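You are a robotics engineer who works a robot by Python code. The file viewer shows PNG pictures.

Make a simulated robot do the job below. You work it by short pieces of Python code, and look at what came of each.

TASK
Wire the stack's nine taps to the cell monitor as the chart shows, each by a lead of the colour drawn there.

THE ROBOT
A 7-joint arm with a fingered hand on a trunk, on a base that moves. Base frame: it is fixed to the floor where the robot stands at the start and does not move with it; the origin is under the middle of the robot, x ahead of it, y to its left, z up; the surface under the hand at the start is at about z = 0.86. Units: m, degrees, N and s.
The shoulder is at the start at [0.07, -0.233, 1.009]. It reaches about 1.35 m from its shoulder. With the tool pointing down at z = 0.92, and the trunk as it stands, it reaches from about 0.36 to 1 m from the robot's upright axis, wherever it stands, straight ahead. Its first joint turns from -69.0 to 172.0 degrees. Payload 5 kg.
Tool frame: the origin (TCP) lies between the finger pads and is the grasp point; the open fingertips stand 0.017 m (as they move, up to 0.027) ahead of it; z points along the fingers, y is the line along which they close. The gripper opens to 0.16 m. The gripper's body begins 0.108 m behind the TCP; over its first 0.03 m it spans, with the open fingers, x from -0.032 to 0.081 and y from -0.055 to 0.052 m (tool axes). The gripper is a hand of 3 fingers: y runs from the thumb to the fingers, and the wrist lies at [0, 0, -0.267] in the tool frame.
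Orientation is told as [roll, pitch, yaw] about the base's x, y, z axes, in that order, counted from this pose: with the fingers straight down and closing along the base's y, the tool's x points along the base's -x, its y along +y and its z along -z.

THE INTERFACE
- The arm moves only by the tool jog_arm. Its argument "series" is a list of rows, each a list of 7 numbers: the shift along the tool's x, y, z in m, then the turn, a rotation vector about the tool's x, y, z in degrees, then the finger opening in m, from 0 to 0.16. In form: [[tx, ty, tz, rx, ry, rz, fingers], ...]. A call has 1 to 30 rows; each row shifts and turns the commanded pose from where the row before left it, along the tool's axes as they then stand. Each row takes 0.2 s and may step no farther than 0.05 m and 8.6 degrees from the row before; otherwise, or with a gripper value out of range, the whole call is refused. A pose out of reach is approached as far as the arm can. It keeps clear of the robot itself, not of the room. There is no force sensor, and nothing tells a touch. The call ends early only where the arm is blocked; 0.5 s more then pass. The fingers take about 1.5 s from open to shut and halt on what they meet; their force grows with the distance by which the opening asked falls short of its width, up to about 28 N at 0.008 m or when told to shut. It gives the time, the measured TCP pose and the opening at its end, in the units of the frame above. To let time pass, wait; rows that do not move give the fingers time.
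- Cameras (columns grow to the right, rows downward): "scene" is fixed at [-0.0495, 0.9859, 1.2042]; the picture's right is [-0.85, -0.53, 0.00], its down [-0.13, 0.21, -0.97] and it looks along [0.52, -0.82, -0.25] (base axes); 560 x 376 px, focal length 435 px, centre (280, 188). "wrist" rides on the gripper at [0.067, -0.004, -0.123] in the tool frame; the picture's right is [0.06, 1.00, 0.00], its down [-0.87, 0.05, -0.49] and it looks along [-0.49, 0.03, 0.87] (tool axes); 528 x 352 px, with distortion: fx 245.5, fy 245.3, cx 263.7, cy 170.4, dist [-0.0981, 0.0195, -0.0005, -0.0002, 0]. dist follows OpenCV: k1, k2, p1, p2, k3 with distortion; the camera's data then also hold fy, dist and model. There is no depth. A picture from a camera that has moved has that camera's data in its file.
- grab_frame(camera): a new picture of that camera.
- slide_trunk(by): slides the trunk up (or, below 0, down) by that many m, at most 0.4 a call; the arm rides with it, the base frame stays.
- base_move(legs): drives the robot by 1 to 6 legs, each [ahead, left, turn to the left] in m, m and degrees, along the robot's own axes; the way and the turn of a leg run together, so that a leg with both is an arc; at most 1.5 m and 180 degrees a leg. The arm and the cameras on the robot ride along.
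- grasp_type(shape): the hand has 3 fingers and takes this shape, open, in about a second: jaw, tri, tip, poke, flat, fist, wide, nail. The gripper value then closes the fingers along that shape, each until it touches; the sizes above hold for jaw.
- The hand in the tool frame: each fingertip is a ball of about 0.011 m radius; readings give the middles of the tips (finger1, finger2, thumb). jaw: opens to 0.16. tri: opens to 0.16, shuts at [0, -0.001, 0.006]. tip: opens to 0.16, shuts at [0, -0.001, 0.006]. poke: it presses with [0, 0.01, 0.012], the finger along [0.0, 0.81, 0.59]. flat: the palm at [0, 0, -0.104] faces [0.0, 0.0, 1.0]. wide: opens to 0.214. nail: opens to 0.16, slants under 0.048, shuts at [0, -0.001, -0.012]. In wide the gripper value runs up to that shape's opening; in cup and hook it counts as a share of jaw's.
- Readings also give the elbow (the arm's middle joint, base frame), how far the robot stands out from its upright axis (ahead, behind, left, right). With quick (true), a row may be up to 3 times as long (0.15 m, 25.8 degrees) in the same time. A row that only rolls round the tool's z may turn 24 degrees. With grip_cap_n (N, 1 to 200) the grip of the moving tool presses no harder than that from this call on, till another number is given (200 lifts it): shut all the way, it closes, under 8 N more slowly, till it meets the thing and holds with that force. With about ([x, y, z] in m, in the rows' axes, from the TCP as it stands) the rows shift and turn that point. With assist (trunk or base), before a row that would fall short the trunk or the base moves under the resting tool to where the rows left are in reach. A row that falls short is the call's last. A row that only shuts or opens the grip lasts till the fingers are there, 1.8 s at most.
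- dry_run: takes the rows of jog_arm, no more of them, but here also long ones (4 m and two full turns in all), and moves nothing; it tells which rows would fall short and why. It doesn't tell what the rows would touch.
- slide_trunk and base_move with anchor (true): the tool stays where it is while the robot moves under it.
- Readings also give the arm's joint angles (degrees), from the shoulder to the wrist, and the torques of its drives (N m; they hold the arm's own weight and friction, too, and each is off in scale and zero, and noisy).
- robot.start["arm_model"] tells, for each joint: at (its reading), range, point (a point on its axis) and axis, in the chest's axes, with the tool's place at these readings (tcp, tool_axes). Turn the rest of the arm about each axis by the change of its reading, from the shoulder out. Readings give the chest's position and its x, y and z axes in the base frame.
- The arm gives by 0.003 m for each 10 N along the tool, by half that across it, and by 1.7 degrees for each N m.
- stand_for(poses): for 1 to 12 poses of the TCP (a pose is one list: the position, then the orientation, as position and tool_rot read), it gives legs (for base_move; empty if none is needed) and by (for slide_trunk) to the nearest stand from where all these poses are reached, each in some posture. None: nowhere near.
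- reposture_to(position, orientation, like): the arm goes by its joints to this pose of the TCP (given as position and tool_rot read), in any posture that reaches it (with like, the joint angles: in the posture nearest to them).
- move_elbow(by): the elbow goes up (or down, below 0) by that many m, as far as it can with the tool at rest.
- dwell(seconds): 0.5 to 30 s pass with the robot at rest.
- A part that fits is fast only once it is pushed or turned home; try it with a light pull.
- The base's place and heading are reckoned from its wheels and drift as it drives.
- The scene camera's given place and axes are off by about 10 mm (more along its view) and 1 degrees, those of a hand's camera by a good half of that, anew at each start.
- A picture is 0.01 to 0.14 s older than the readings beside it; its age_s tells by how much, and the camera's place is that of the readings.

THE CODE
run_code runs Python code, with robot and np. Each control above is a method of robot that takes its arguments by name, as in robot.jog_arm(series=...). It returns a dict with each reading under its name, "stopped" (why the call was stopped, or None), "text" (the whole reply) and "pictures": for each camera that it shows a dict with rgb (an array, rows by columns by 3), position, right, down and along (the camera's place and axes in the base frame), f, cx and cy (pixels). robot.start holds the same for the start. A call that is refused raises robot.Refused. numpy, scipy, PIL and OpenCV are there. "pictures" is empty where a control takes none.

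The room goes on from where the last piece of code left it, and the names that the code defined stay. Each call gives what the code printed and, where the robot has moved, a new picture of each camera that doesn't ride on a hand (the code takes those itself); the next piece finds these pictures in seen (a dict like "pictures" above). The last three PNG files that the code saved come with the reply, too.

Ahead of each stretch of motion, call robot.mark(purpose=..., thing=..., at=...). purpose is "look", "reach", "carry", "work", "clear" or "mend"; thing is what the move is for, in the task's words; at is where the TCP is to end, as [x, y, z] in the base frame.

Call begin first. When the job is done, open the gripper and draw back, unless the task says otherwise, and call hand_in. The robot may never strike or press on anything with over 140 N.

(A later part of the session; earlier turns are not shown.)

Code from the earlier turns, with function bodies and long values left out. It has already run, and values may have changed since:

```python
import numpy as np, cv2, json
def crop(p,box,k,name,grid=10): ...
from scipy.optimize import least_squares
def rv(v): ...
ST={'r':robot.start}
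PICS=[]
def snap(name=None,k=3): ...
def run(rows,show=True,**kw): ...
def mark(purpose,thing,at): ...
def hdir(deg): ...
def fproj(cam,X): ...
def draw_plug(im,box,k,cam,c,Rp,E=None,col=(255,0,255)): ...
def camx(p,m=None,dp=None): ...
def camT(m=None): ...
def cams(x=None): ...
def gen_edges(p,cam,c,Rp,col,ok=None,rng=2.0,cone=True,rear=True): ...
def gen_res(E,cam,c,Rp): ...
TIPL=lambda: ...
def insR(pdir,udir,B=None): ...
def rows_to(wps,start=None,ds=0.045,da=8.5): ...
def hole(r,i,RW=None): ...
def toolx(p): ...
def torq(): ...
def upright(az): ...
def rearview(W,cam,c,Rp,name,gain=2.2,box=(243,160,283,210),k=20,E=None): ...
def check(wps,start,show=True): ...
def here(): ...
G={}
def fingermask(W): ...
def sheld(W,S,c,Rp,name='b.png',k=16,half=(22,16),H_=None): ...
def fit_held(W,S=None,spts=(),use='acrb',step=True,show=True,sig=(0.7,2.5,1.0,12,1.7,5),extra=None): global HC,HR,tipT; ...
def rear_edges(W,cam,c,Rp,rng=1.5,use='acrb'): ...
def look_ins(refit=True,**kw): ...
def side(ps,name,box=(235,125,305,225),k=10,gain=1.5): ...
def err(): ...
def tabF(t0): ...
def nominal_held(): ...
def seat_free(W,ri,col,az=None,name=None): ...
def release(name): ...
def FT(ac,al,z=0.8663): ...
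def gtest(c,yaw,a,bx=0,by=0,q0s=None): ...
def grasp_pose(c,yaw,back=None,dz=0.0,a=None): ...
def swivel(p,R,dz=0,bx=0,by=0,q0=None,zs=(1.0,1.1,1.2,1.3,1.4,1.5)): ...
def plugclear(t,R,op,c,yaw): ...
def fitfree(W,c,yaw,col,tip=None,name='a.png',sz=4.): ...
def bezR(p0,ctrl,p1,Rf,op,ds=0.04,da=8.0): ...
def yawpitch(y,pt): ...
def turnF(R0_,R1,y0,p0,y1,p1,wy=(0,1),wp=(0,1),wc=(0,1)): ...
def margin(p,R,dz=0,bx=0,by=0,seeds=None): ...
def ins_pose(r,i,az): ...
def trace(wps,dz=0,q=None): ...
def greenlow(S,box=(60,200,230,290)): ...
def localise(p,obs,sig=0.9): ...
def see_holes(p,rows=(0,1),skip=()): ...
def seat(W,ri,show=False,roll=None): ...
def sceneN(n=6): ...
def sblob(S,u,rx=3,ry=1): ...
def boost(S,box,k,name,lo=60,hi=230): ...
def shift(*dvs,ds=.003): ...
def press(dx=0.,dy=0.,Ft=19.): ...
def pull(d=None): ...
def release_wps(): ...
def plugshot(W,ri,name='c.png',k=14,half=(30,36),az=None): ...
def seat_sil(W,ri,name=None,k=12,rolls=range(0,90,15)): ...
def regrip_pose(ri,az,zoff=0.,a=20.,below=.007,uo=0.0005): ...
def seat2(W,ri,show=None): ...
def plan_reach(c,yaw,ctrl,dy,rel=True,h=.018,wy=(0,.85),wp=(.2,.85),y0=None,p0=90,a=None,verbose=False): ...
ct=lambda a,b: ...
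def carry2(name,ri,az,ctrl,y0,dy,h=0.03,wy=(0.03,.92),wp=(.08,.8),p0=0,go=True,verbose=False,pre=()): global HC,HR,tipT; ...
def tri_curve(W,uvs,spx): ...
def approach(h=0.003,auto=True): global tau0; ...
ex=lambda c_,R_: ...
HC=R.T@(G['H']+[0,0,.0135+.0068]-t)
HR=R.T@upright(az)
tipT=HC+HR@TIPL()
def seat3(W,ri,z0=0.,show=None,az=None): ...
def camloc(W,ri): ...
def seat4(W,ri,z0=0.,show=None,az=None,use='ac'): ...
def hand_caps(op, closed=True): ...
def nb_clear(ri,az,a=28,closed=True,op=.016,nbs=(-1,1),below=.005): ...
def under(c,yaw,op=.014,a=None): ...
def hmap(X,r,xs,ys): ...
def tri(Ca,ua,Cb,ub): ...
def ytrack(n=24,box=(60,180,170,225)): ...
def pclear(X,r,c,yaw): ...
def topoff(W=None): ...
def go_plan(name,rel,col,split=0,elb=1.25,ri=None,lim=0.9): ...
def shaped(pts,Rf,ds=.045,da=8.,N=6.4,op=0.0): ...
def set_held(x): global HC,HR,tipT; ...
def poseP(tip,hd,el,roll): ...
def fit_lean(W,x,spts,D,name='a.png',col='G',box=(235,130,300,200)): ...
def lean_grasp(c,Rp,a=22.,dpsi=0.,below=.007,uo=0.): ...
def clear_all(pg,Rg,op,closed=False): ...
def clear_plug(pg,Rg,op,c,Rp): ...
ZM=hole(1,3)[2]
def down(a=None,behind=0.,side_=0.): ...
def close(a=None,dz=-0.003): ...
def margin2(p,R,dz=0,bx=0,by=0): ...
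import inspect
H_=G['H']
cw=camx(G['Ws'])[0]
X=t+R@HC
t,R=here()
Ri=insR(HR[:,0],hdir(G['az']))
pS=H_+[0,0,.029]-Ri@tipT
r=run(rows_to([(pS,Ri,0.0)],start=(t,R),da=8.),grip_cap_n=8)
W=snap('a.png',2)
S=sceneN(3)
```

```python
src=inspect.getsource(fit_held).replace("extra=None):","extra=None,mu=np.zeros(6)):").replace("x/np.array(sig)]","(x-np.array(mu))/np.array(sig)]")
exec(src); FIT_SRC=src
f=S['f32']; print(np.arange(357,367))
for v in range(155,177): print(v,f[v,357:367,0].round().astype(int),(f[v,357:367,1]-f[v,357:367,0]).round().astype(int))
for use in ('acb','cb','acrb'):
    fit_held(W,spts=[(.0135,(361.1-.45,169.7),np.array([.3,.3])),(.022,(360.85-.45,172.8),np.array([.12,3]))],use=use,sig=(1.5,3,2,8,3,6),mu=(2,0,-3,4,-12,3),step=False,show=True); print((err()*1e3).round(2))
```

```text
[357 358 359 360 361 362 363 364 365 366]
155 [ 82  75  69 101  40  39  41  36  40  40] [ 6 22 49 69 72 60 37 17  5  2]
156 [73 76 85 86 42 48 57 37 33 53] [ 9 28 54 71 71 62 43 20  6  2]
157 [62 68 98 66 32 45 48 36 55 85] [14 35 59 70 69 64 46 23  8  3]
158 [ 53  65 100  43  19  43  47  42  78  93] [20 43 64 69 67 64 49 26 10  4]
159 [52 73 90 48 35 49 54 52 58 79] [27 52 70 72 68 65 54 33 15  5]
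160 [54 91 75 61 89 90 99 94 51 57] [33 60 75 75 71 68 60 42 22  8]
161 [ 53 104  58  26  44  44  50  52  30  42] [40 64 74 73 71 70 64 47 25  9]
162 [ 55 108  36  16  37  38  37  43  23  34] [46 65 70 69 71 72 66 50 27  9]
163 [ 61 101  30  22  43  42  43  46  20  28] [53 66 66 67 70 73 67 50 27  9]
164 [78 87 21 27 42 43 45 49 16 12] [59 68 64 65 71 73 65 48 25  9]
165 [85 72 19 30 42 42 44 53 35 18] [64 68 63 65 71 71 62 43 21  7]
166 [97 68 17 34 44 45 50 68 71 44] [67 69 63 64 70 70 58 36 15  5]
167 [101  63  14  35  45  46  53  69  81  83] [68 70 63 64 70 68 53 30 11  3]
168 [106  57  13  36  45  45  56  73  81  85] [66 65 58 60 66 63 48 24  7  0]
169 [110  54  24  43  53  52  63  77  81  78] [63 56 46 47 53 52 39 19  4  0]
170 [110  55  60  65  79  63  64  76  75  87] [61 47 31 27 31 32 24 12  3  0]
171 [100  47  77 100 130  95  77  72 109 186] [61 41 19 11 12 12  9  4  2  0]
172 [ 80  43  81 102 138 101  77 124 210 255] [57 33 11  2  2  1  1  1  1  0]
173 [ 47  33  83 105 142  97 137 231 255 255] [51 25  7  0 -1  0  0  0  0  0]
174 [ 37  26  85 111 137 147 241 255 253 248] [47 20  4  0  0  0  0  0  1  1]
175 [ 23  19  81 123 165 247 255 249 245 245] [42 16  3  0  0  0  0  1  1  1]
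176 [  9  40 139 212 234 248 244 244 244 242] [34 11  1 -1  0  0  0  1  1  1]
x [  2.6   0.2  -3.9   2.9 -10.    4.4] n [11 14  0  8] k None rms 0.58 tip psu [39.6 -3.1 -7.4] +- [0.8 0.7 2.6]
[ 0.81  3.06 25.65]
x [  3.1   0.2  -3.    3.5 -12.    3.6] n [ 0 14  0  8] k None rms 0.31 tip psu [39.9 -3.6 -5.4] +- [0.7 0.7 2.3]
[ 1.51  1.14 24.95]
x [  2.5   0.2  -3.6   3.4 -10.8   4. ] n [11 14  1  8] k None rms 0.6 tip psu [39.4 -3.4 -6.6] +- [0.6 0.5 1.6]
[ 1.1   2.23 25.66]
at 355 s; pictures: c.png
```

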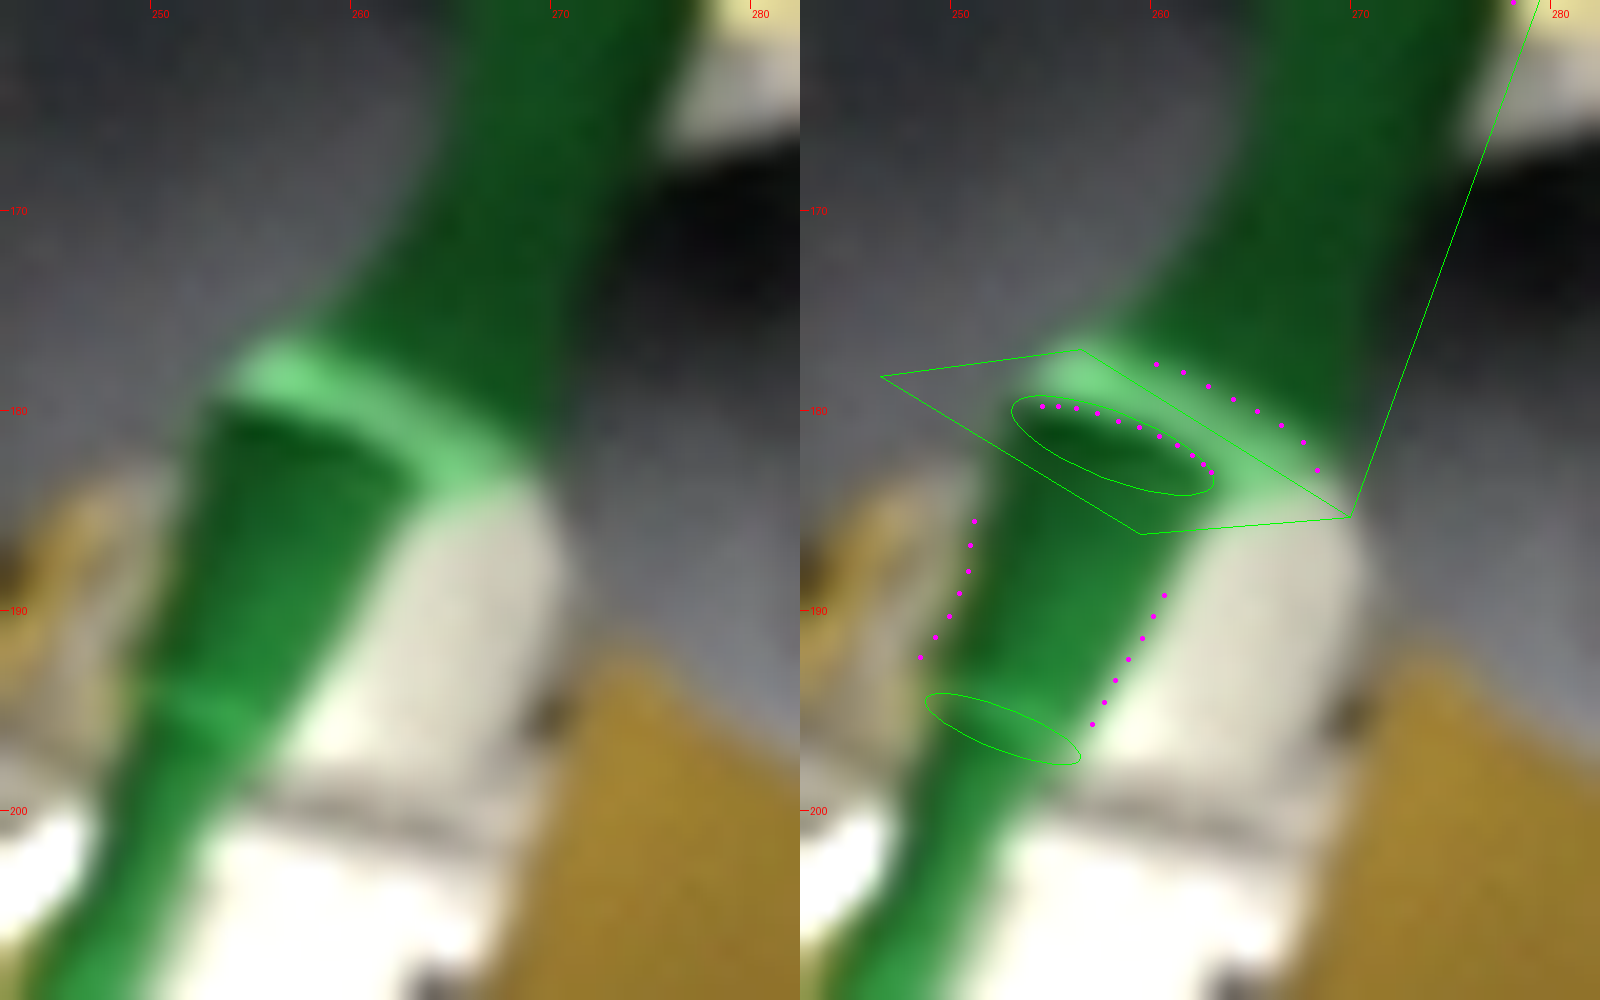

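```python
def held_of(x):
    c0,R0_=nominal_held(); Rd=G['hR']@rv(np.radians([0,x[4],x[5]]))@G['hR'].T; piv=c0-R0_[:,0]*.008
    return piv+Rd@(c0-piv)+G['hR']@np.array(x[:3])/1e3, Rd@R0_@rv(np.radians([x[3],0,0]))
def fit_multi(views,mu,sig,slip=(.3,.7,.3,2,1.5,2),off=(.45,.15),use='acb'):
    n=len(views); X=np.r_[np.tile(mu,n),off[0]].astype(float); cT_=camT(); P=[toolx(v[0]) for v in views]
    for rng in (3,2,1.5):
        Es=[rear_edges(v[0],cT_,*held_of(X[6*i:6*i+6]),rng,use) for i,v in enumerate(views)]
        def f(X):
            r=[(X[6*n-6:6*n]-mu)/np.array(sig),[(X[-1]-off[0])/off[1]]]
            for i,(W_,sp) in enumerate(views):
                x=X[6*i:6*i+6]; c_,R_=held_of(x); E=Es[i]; r.append(gen_res(E,cT_,c_,R_)/np.array([1.,.6,.9,1.0])[E[:,8].astype(int)])
                for s_,uv,sg in sp: r.append((fproj(cams(),P[i][0]+P[i][1]@(c_+R_[:,0]*s_))[0]+[X[-1],0]-uv)/np.array(sg))
                if i: r.append((x-X[6*i-6:6*i])/np.array(slip))
            return np.concatenate(r)
        o=least_squares(f,X,loss='soft_l1'); X=o.x
    x=X[6*n-6:6*n]; set_held(x); G['xid']=G['Wc']['id']; t_,R_=P[-1]
    tp=lambda x:R_@(held_of(x)[0]+held_of(x)[1]@TIPL()); J=np.array([(tp(x+d*.01)-tp(x))/.01 for d in np.eye(6)]).T; Cv=J@np.linalg.inv(o.jac.T@o.jac)[6*n-6:6*n,6*n-6:6*n]@J.T
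    print(X[:-1].reshape(n,6).round(1),'off',X[-1].round(2),'tip-hole',((t_+R_@tipT-G['H'])*1e3).round(2),'+-',(np.sqrt(np.diag(Cv))*1e3).round(1))
W1,W2=PICS[-2],PICS[-1]
V=[(W1,[(.0135,(361.45,168.7),(.3,.4)),(.021,(361.2,171.5),(.15,3)),(-.004,(361.7,163),(.2,3))]),(W2,[(.0135,(361.15,169.7),(.4,.3)),(.020,(360.96,172),(.15,3))])]
for use in ('acb','cb','acrb','crb'): fit_multi(V,np.array([2,0,-3,4,-12,3.]),(1.5,3,2,8,4,6),use=use)
```

```text
[[ 2.7 -0.5 -3.8  5.5 -5.1  5.1]
 [ 2.5  0.4 -3.9  5.2 -6.5  3.9]] off 0.34 tip-hole [-0.63  4.87 25.93] +- [1.3 2.3 0.7]
[[ 3.2 -0.2 -3.2  5.  -8.2  6. ]
 [ 3.   0.3 -3.3  4.9 -9.4  3.4]] off 0.36 tip-hole [ 0.35  2.64 25.11] +- [1.2 2.4 0.6]
[[ 2.7 -0.5 -3.6  8.5 -7.   5.2]
 [ 2.6  0.2 -3.7  8.1 -8.3  3.2]] off 0.25 tip-hole [-0.35  3.32 25.71] +- [1.2 1.3 0.6]
[[ 3.2 -0.3 -3.1  5.2 -8.5  5.9]
 [ 3.1  0.2 -3.2  5.1 -9.7  3.3]] off 0.33 tip-hole [ 0.36  2.38 25.07] +- [1.1 1.3 0.6]
at 355 s; pictures: none, as the robot has not moved
```

```python
set_held(np.array([2.9,.25,-3.4,5.5,-9.3,3.4]))
t,R=here(); Ri=insR(HR[:,0],hdir(G['az'])); pS=H_+[0,0,.0035]-Ri@tipT
run(rows_to([(pS+[0,0,.007],Ri,0.0,.015),(pS,Ri,0.0,.007)],start=(t,R),da=5),False,grip_cap_n=10); tau0=torq(); W=snap('a.png',2); localise(W,see_holes(W)); S=sceneN(3); G['Wa'],G['Sa']=W,S
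print((err()*1e3).round(2),np.ravel(ST['r']['fingertips'])); sheld(W,S,HC,HR,half=(14,18),k=22,H_=H_); rearview(W,camT(),HC,HR,'c.png',2.0); print(fproj(cams(),H_))
f=S['f32']; print(np.arange(357,366))
for v in range(176,189): print(v,f[v,357:366,0].round().astype(int),(f[v,357:366,1]-f[v,357:366,0]).round().astype(int),G['Ss']['f32'][v,357:366,0].round().astype(int))
```

```text
holes [(1, 5), (1, 6)] dp [-0.21  1.39 -0.31  0.01  0.   -0.  ] res 0.1
[-0.33 -1.6   4.01] [ 0.0148  0.0051  0.0052 -0.0144  0.014   0.0085  0.0006 -0.0111  0.0052]
scene tip [360.83 183.1 ] root [361.21 177.21]
[[360.3917 184.6862]]
[357 358 359 360 361 362 363 364 365]
176 [ 19  79  69  24  40  47  59 147 251] [47 70 75 64 54 46 33 16  4] [  9  40 139 212 234 248 244 244 244]
177 [ 21  85  70  28  47  52  62 151 245] [48 69 68 54 43 35 25 12  3] [  0  98 235 252 240 238 239 242 242]
178 [ 34  93  70  58  88  82 113 185 240] [49 63 55 35 23 18 13  6  2] [ 10  47 125 205 237 236 235 232 234]
179 [ 41  95  65 132 163 152 195 228 235] [53 60 42 19  7  4  2  1  0] [ 12  30  83 200 233 227 225 224 229]
180 [ 63  87  60 144 164 154 190 201 225] [61 59 35 11 -1 -2 -2 -2 -2] [ 12  22  85 195 211 210 215 220 225]
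181 [ 75  70  59 153 163 160 188 191 217] [68 59 31  7 -2 -3 -3 -3 -2] [ 17  20  88 199 205 208 214 215 222]
182 [ 95  57  57 156 162 174 180 156 184] [73 57 26  4 -3 -3 -2 -2 -2] [ 26  19  85 196 208 209 203 174 188]
183 [104  42  55 161 170 192 189 189 209] [74 53 22  3 -2 -2 -3 -2 -2] [ 25  19  86 198 212 212 211 211 217]
184 [102  38  56 164 181 199 192 194 213] [74 49 19  1 -2 -2 -2 -3 -3] [ 19  19  85 197 209 210 212 215 221]
185 [ 84  25  53 152 163 185 189 192 210] [71 43 15  1 -2 -2 -2 -3 -3] [ 20  20  73 171 178 200 213 214 221]
186 [ 70  17  89 226 223 208 206 202 206] [62 34 11  0 -2 -2 -2 -2 -3] [ 21  17 100 233 227 224 220 217 214]
187 [ 38  10 104 229 226 221 224 222 225] [47 22  6  0 -2 -2 -2 -2 -3] [ 11  20 113 238 233 229 228 225 228]
188 [ 67  97 169 226 227 232 224 222 238] [30 11  2 -1 -1 -2 -2 -2 -1] [ 76 105 174 231 233 232 226 224 240]
at 356 s; pictures: scene, a.png, b.png, c.png
```

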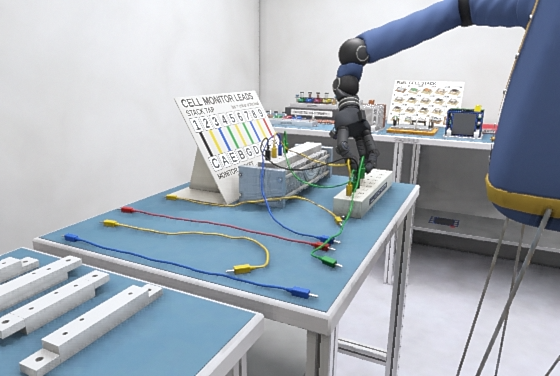

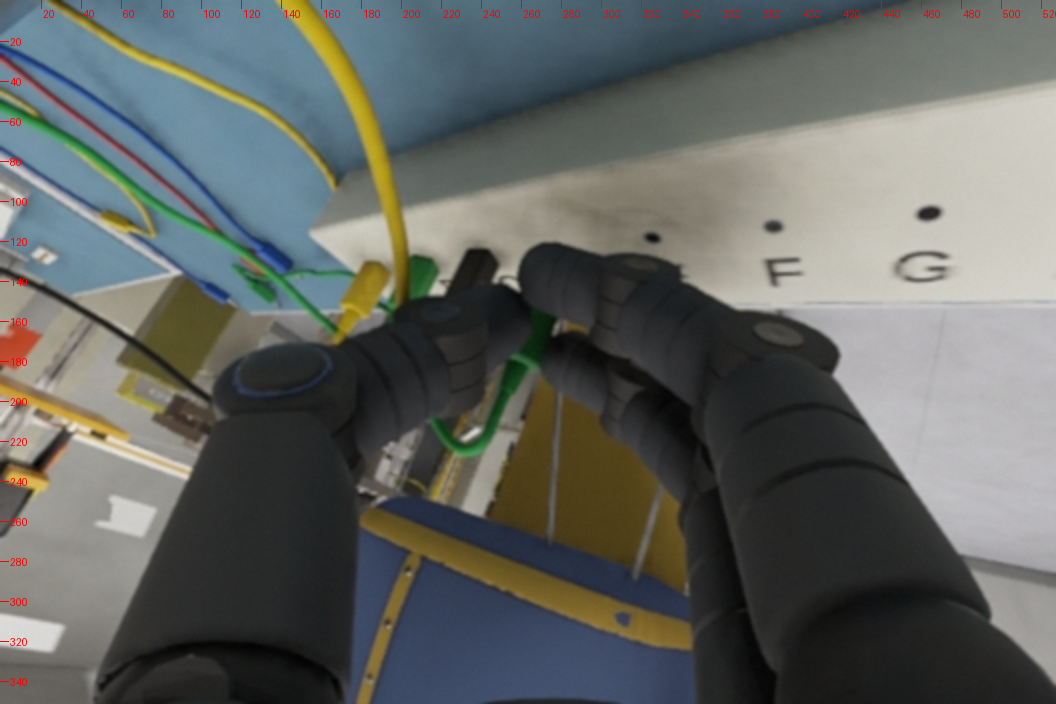

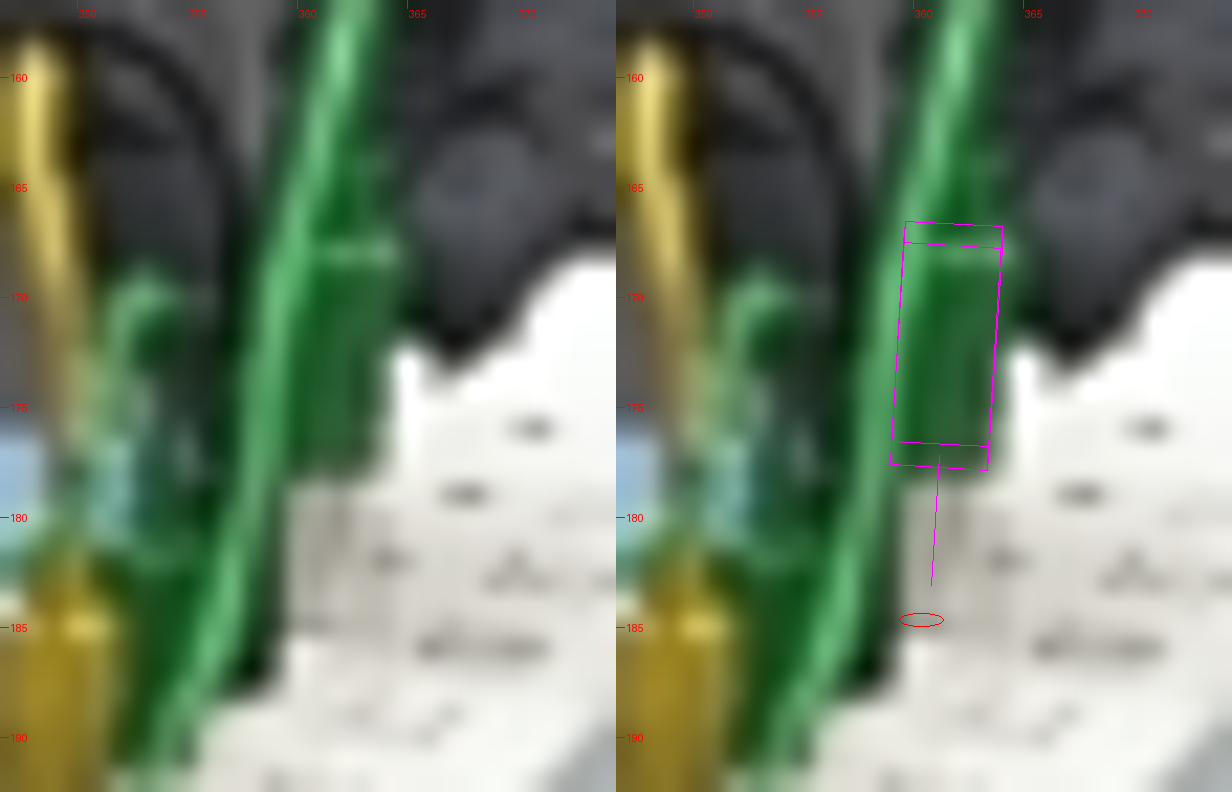

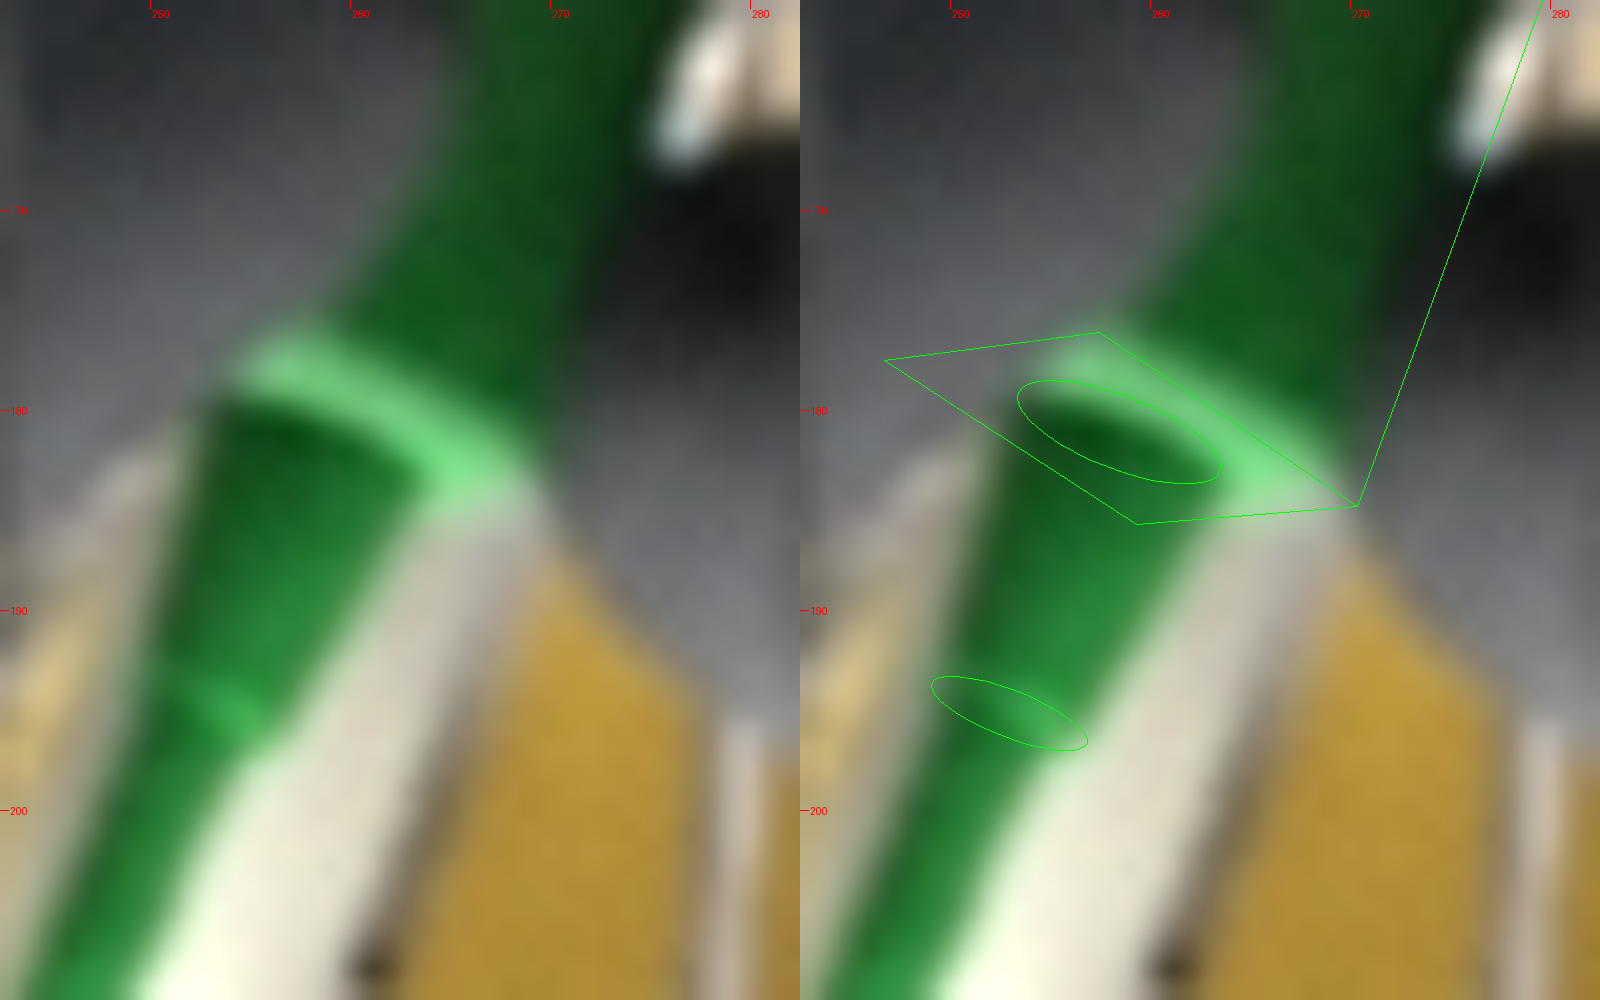

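```python
mark('work','green lead plug into socket D',G['H']-here()[1]@tipT-[0,0,.016]); tau0=torq()
W=shift([.7,1.7,-1.8],[0,0,-5.2]); o=topoff(W)
```

```text
holes [(1, 5), (1, 6)] dp [-0.66  0.03 -0.42  0.    0.   -0.  ] res 0.3
tip-hole [ 0.27  0.76 -3.73] F [-0.7  0.5  0.1] tips y [ 0.0051  0.014  -0.0111]
scene tip [360.1 186.1] root [360.48 180.23]
scene hole [360.39 184.69]
dp [ 2.79  0.25  0.12 -0.66 -0.09 -0.56] 2
top off xy, proud [ 3.48  1.62 13.26] slip in picture [-0.18 -0.62]
at 358 s; pictures: scene, b.png, c.png
```

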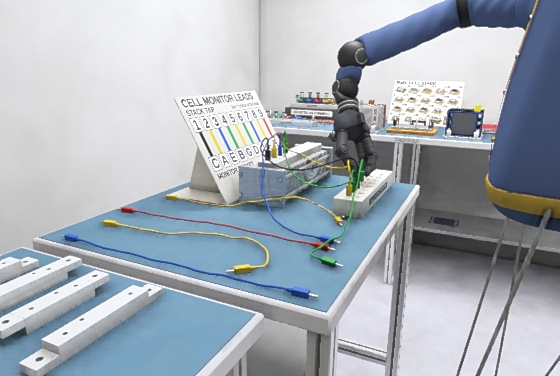

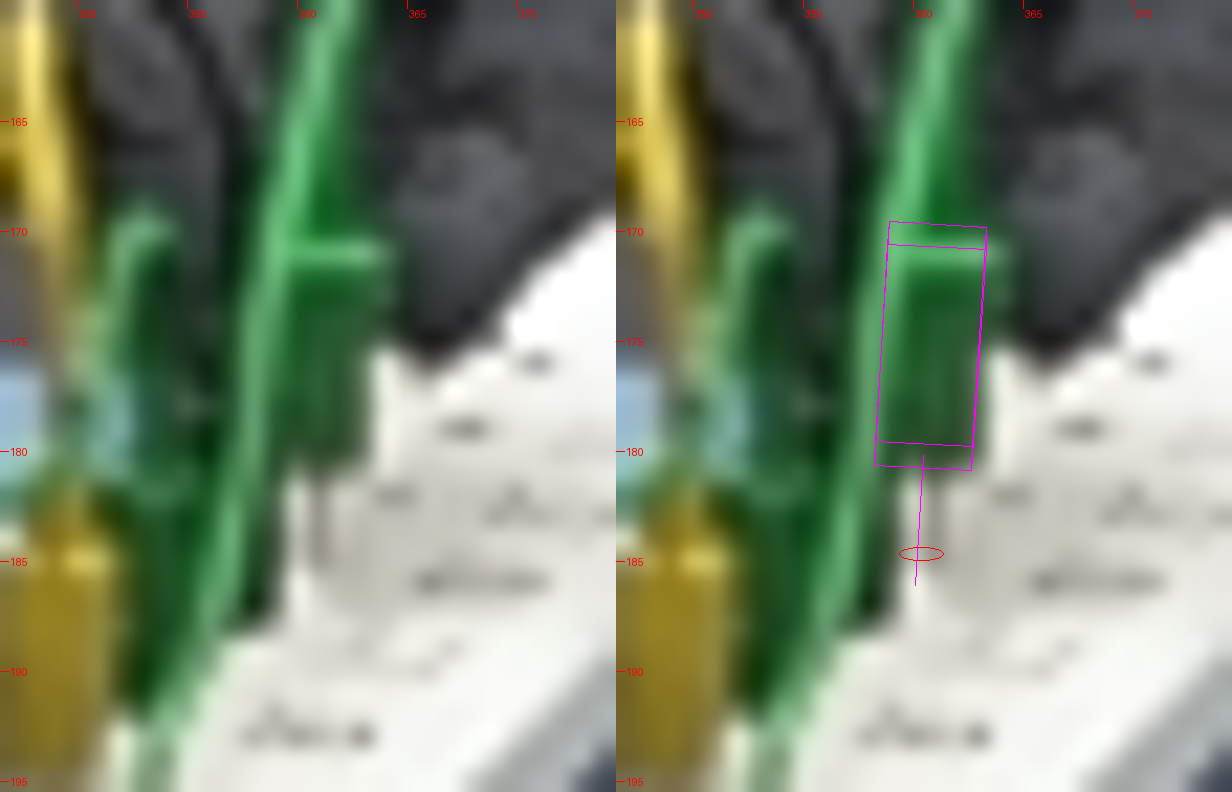

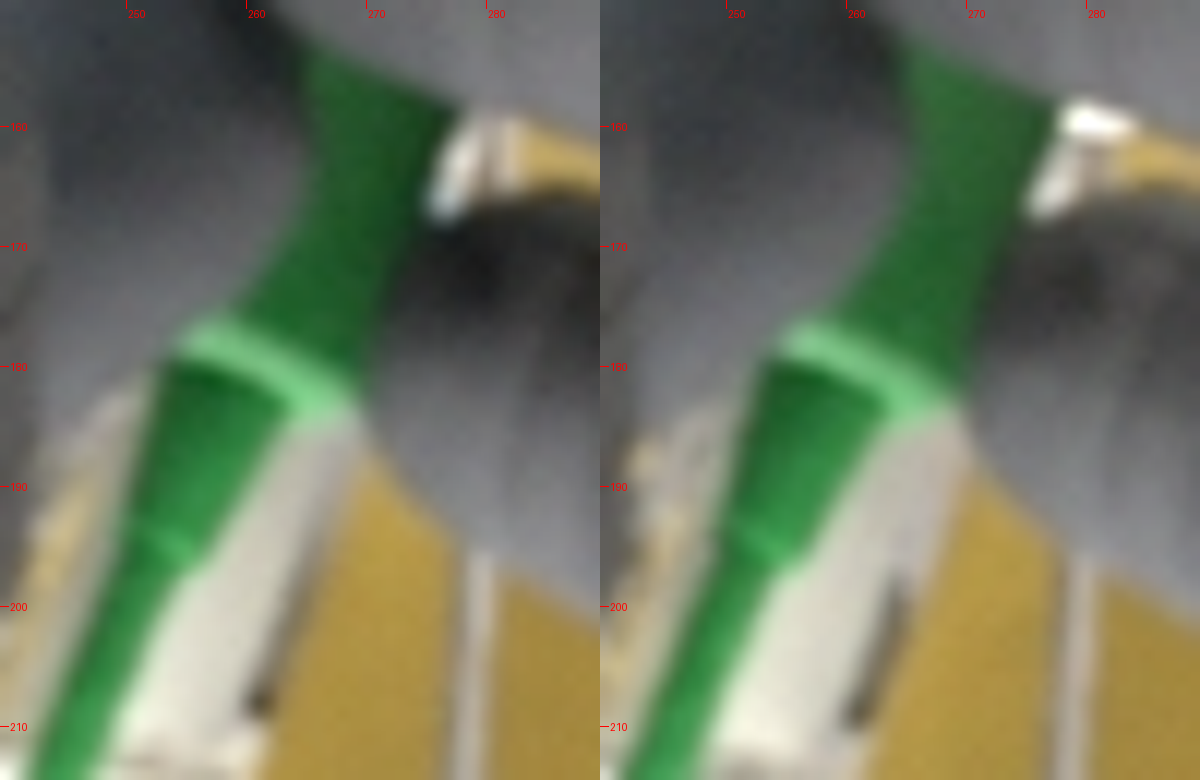

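```python
t,R=here(); x1=G['x'].copy(); x1[4]=-1.; c1,R1=held_of(x1); piv=c1-R1[:,0]*.008
Ri=insR(R1[:,0],hdir(G['az'])); pw=t+R@(HC-HR[:,0]*.008); pw1=np.r_[H_[:2]+[0,.0002],pw[2]-.0075]; print((pw1-pw)*1e3)
run(rows_to([(pw1-Ri@piv,Ri,0.0,.003)],start=(t,R),da=3),False,grip_cap_n=12); set_held(x1); W=look_ins(); o=topoff(W)
```

```text
[-0.0618 -0.7201 -7.5   ]
holes [(1, 5), (1, 6)] dp [-0.3   0.39  0.18 -0.01  0.   -0.01] res 0.1
tip-hole [  1.07  -0.33 -10.56] F [-0.8 -1.   1.2] tips y [ 0.0051  0.0086 -0.0086]
scene tip [359.83 188.46] root [360.17 182.59]
scene hole [360.39 184.69]
dp [ 2.75  0.68  0.47 -0.65 -0.08 -0.63] 2
top off xy, proud [-2.08 -8.53  6.72] slip in picture [10.58 -1.19]
at 359 s; pictures: scene, b.png, c.png
```

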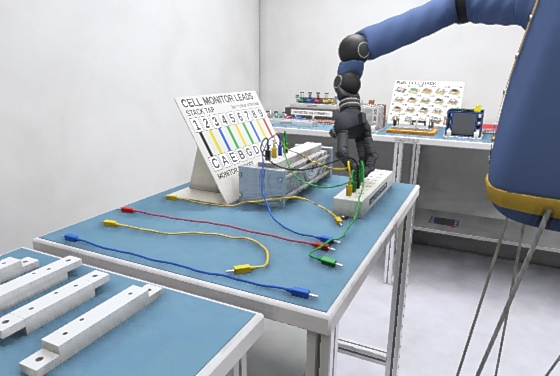

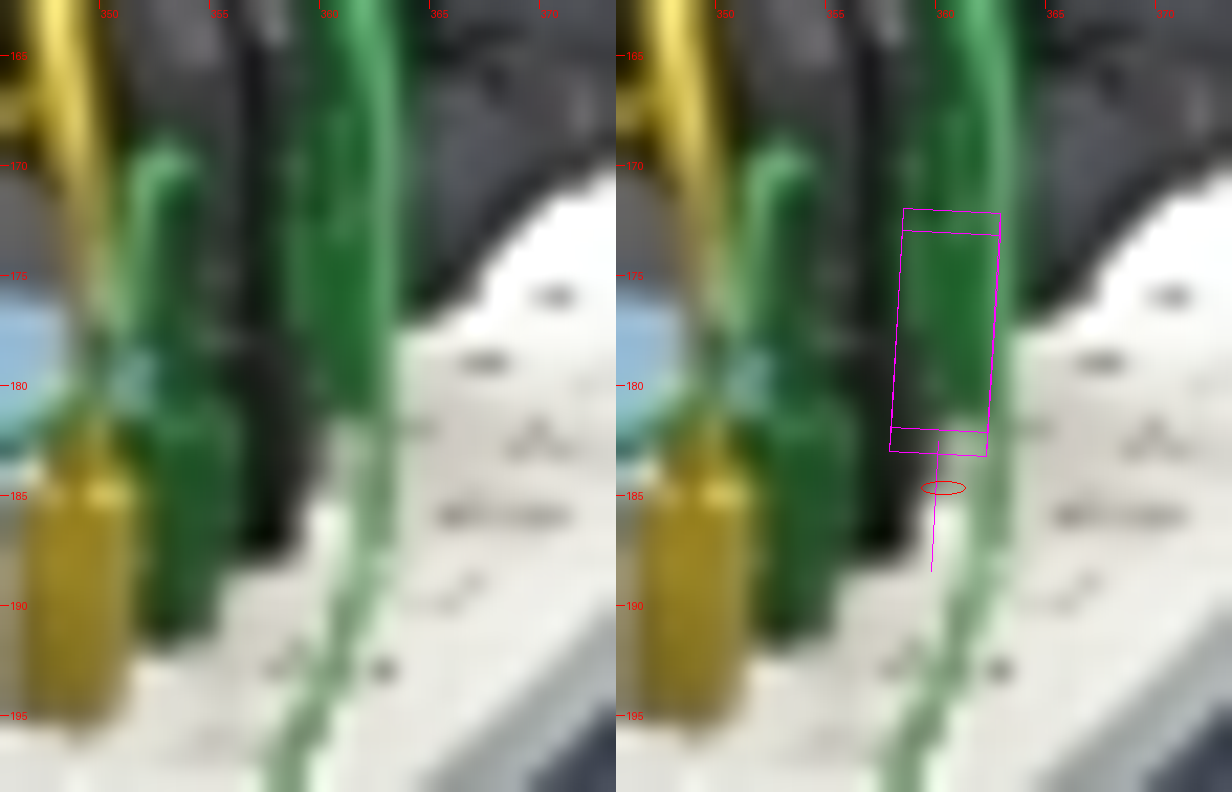

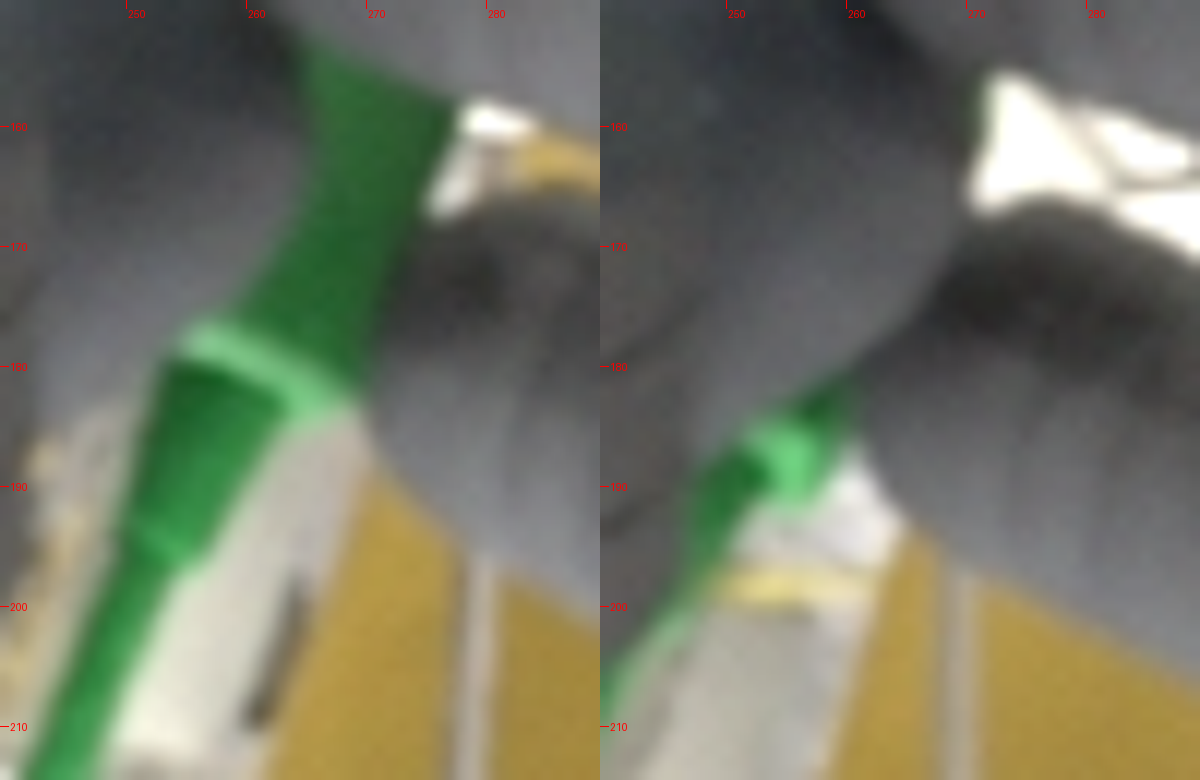

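```python
S=sceneN(6); W=snap(); localise(W,see_holes(W)); side([S],'a.png',box=(340,150,380,200),k=20,gain=1.3); side([W],'b.png',box=(190,110,330,250),k=7,gain=1.6); print(ST['r']['fingertips'])
C=camx(W); box=np.array((215,120,300,220)); im=crop((255*np.clip(W['rgb']*1.6/255,0,1)**.8).astype(np.uint8),tuple(box),10,None); draw_plug(im,box,10,C,H_+[0,0,.0135+.008],upright(-55)); im.save('c.png')
```

```text
holes [(1, 5), (1, 6)] dp [-0.29  0.4   0.2  -0.    0.   -0.01] res 0.1
[[0.0148, 0.0051, 0.0052], [-0.0154, 0.0086, 0.0066], [-0.0009, -0.0086, 0.0036]]
at 359 s; pictures: a.png, b.png, c.png
```

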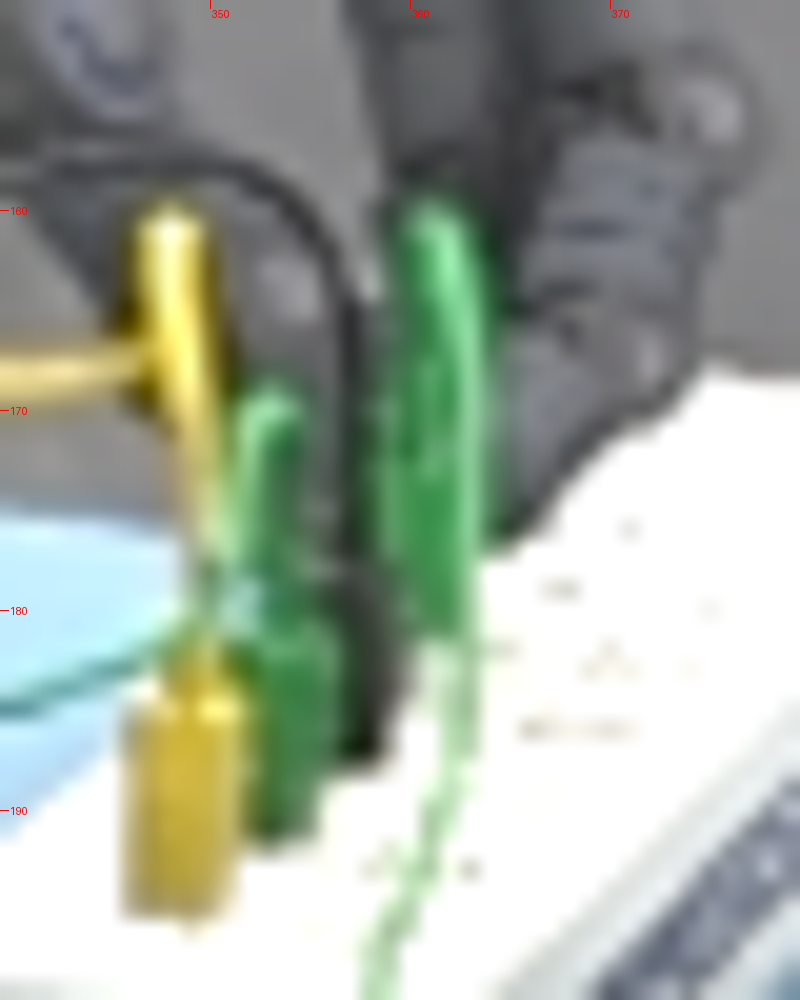

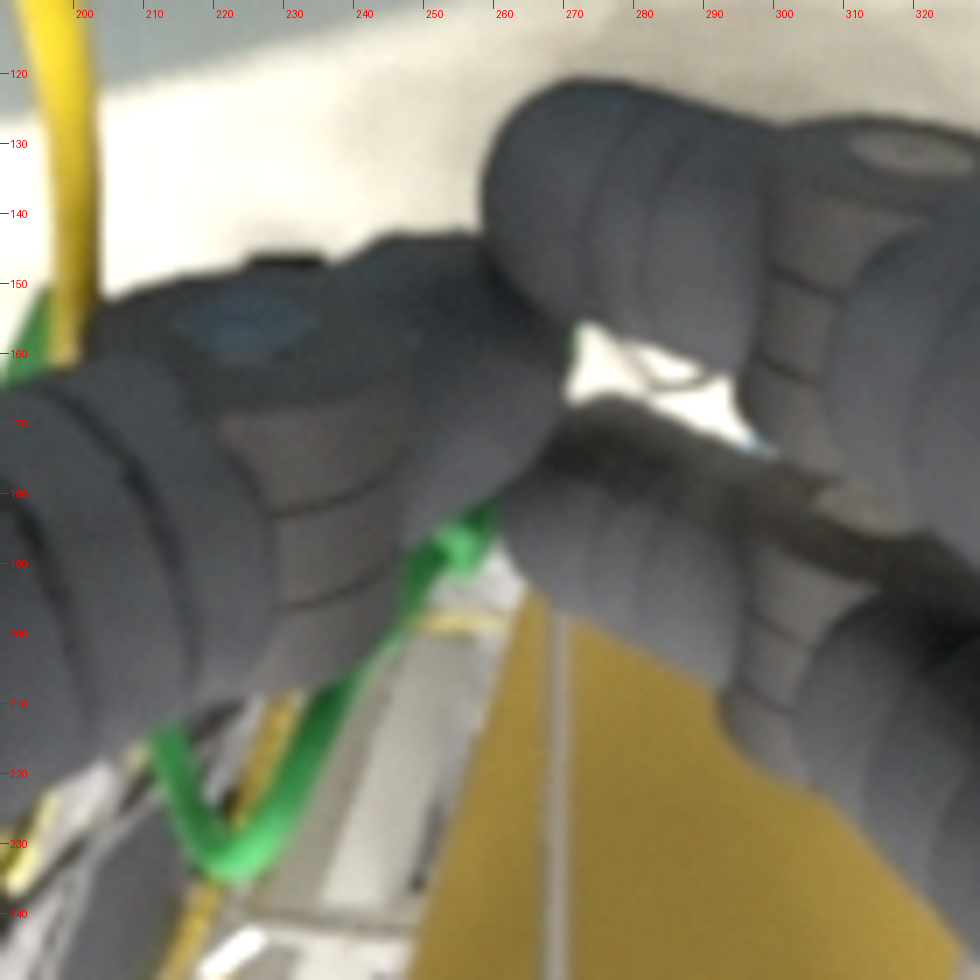

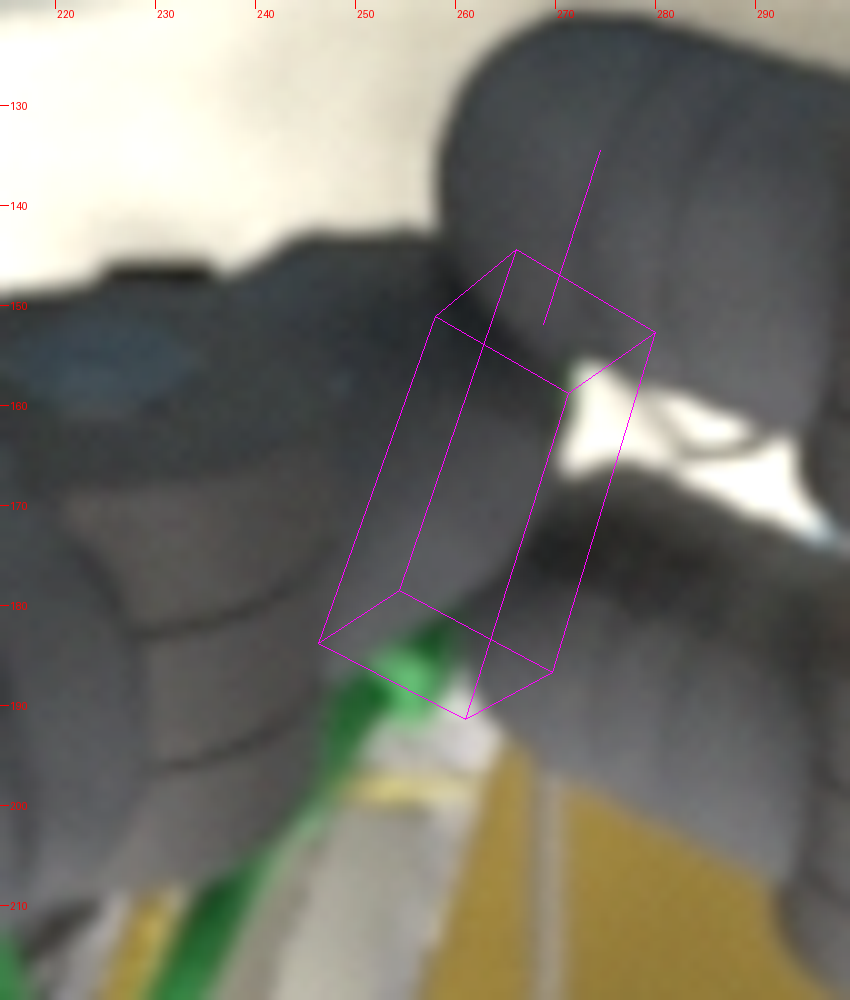

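```python
t,R=here(); mark('mend','green lead plug (slid out of the pinch in socket D)',t)
r=run(rows_to([(t,R,0.022),(t,R,0.022)],start=(t,R)),False,grip_cap_n=200); print(r['opening'],r['fingertips'])
S=sceneN(6); W=snap(); localise(W,see_holes(W)); side([S],'a.png',box=(340,150,380,200),k=20,gain=1.3); side([W],'b.png',box=(190,110,330,250),k=7,gain=1.4)
```

```text
0.0234 [[0.0152, 0.0214, 0.0058], [-0.0157, 0.0221, 0.0061], [0.0002, -0.0226, 0.0037]]
holes [(1, 5), (1, 6)] dp [-0.59 -0.02 -0.11 -0.01  0.   -0.01] res 0.3
at 360 s; pictures: scene, a.png, b.png
```

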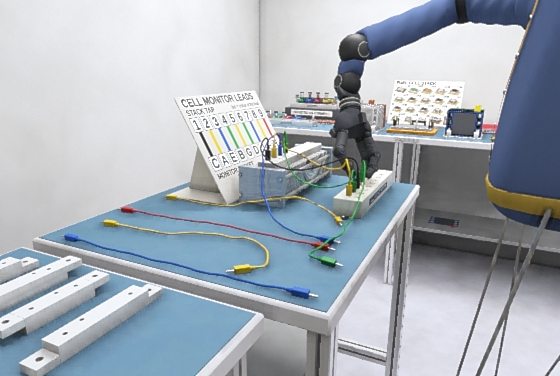

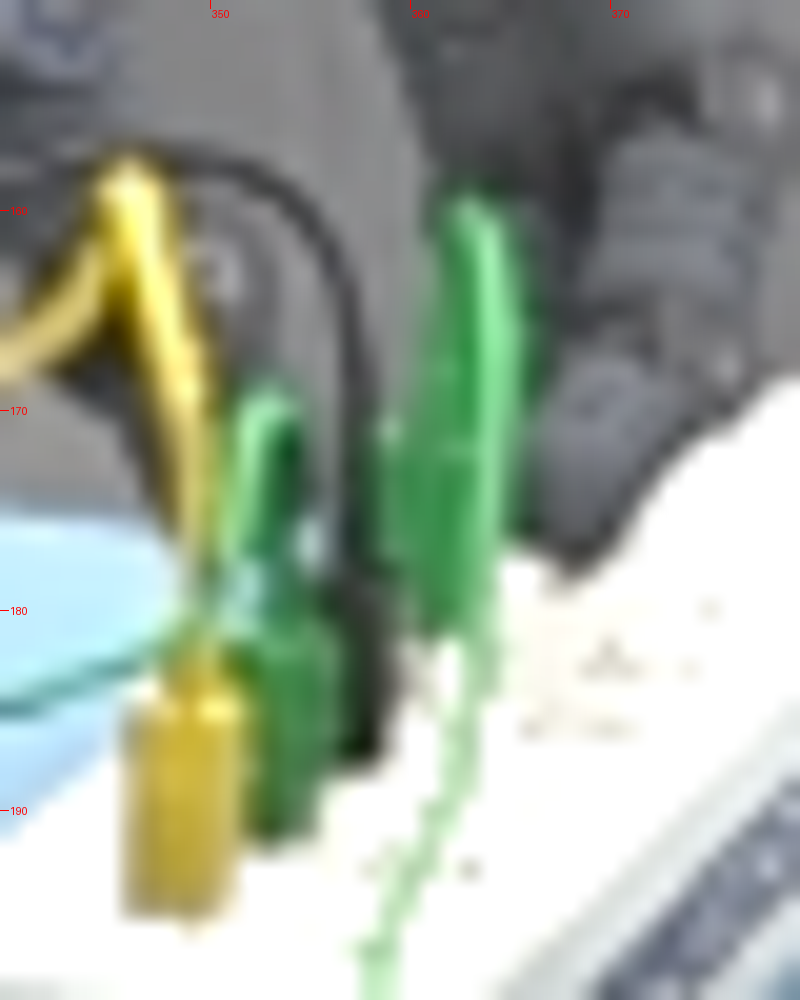

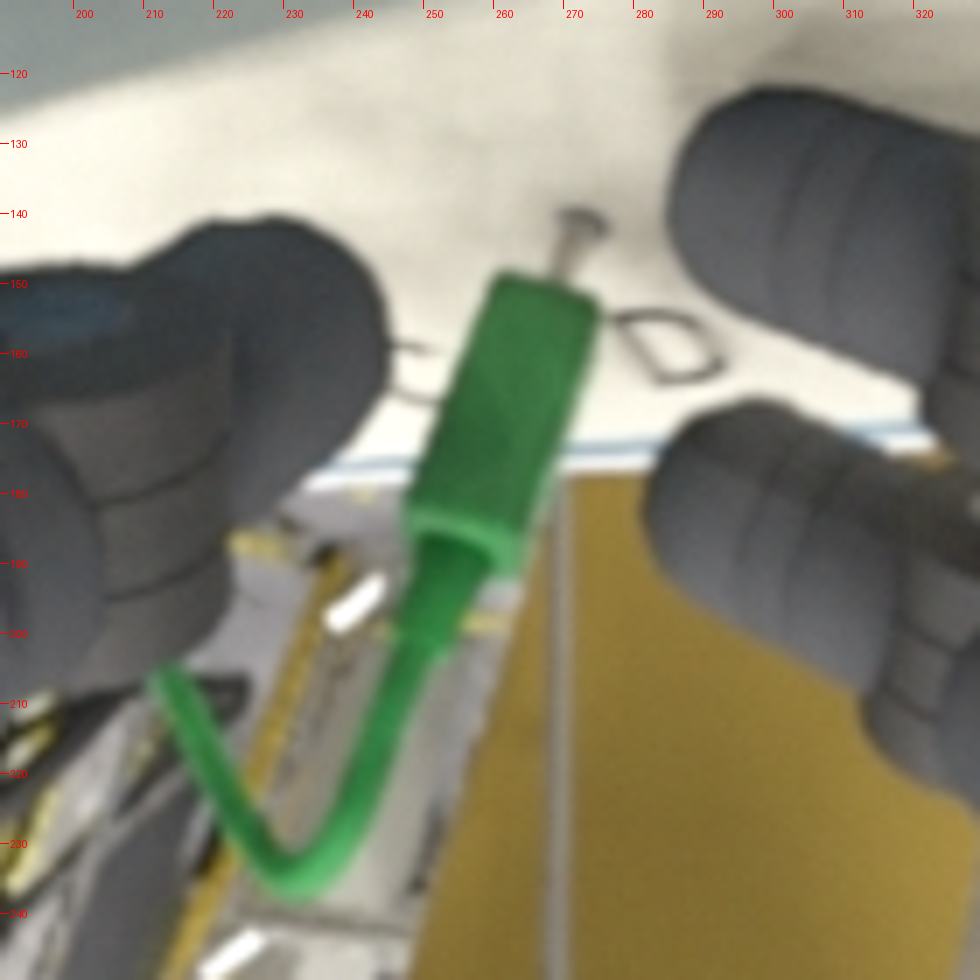

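```python
def stand_pose(x,H_):
    # x: depth mm, tilt about x,y (deg), heading of the u face, xy offset at the mouth
    Rt=rv(np.radians([x[1],x[2],0])); Rp=Rt@upright(x[3]); return H_+np.r_[x[4:6],0]/1e3-Rp[:,0]*(.0295-x[0]/1e3),Rp
def fit_stand(W,x,H_,spts=(),name='c.png',col='G',box=(225,125,300,215)):
    C=camx(W); M=fingermask(W); ok=lambda u,n:not any(M[int(round(q[1])),int(round(q[0]))] for q in(u,u+2*n)); x=np.array(x,float); x0=x.copy()
    for rng in (4,3,2,1.5,1.5):
        E=gen_edges(W,C,*stand_pose(x,H_),col,ok,rng,cone=True,rear=rng<3)
        def f(x):
            c_,Rp=stand_pose(x,H_); return np.r_[gen_res(E,C,c_,Rp)/.5,x[4:6]/.5,(x-x0)*.01,np.ravel([(fproj(cams(),c_+Rp[:,0]*s)[0]+[.35,0]-uv)/.4 for s,uv in spts])]
        o=least_squares(f,x,loss='soft_l1'); x=o.x
    print(x.round(1),'+-',np.sqrt(np.diag(np.linalg.inv(o.jac.T@o.jac))).round(1),len(E),np.sqrt(np.mean(o.fun**2)).round(2)); box=np.array(box); im=crop((255*np.clip(W['rgb']*1.3/255,0,1)**.8).astype(np.uint8),tuple(box),11,None); draw_plug(im,box,11,C,*stand_pose(x,H_),E[:,1:]); im.save(name)
    return x
print(fproj(camx(W),H_))
for x0 in ([5,-10,-5,-55,0,0],[4,-15,-8,-70,0,0],[5,-10,-5,-80,0,0]):
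    xs=fit_stand(W,x0,H_,spts=[(.0135,(361.2,180.8))])
```

```text
[[272.3544 141.8901]]
[  6.3  -7.7  -8.4 -40.1   0.8   0.2] +- [0.8 1.7 2.3 1.1 0.6 0.4] 72 0.55
[  6.3  -7.7  -8.4 -40.1   0.7   0.2] +- [0.8 1.7 2.4 1.1 0.6 0.4] 72 0.55
[   4.4   -0.3    2.8 -122.4   -0.2    0.2] +- [0.9 2.2 3.  1.2 0.4 0.3] 74 1.62
at 360 s; pictures: c.png
```

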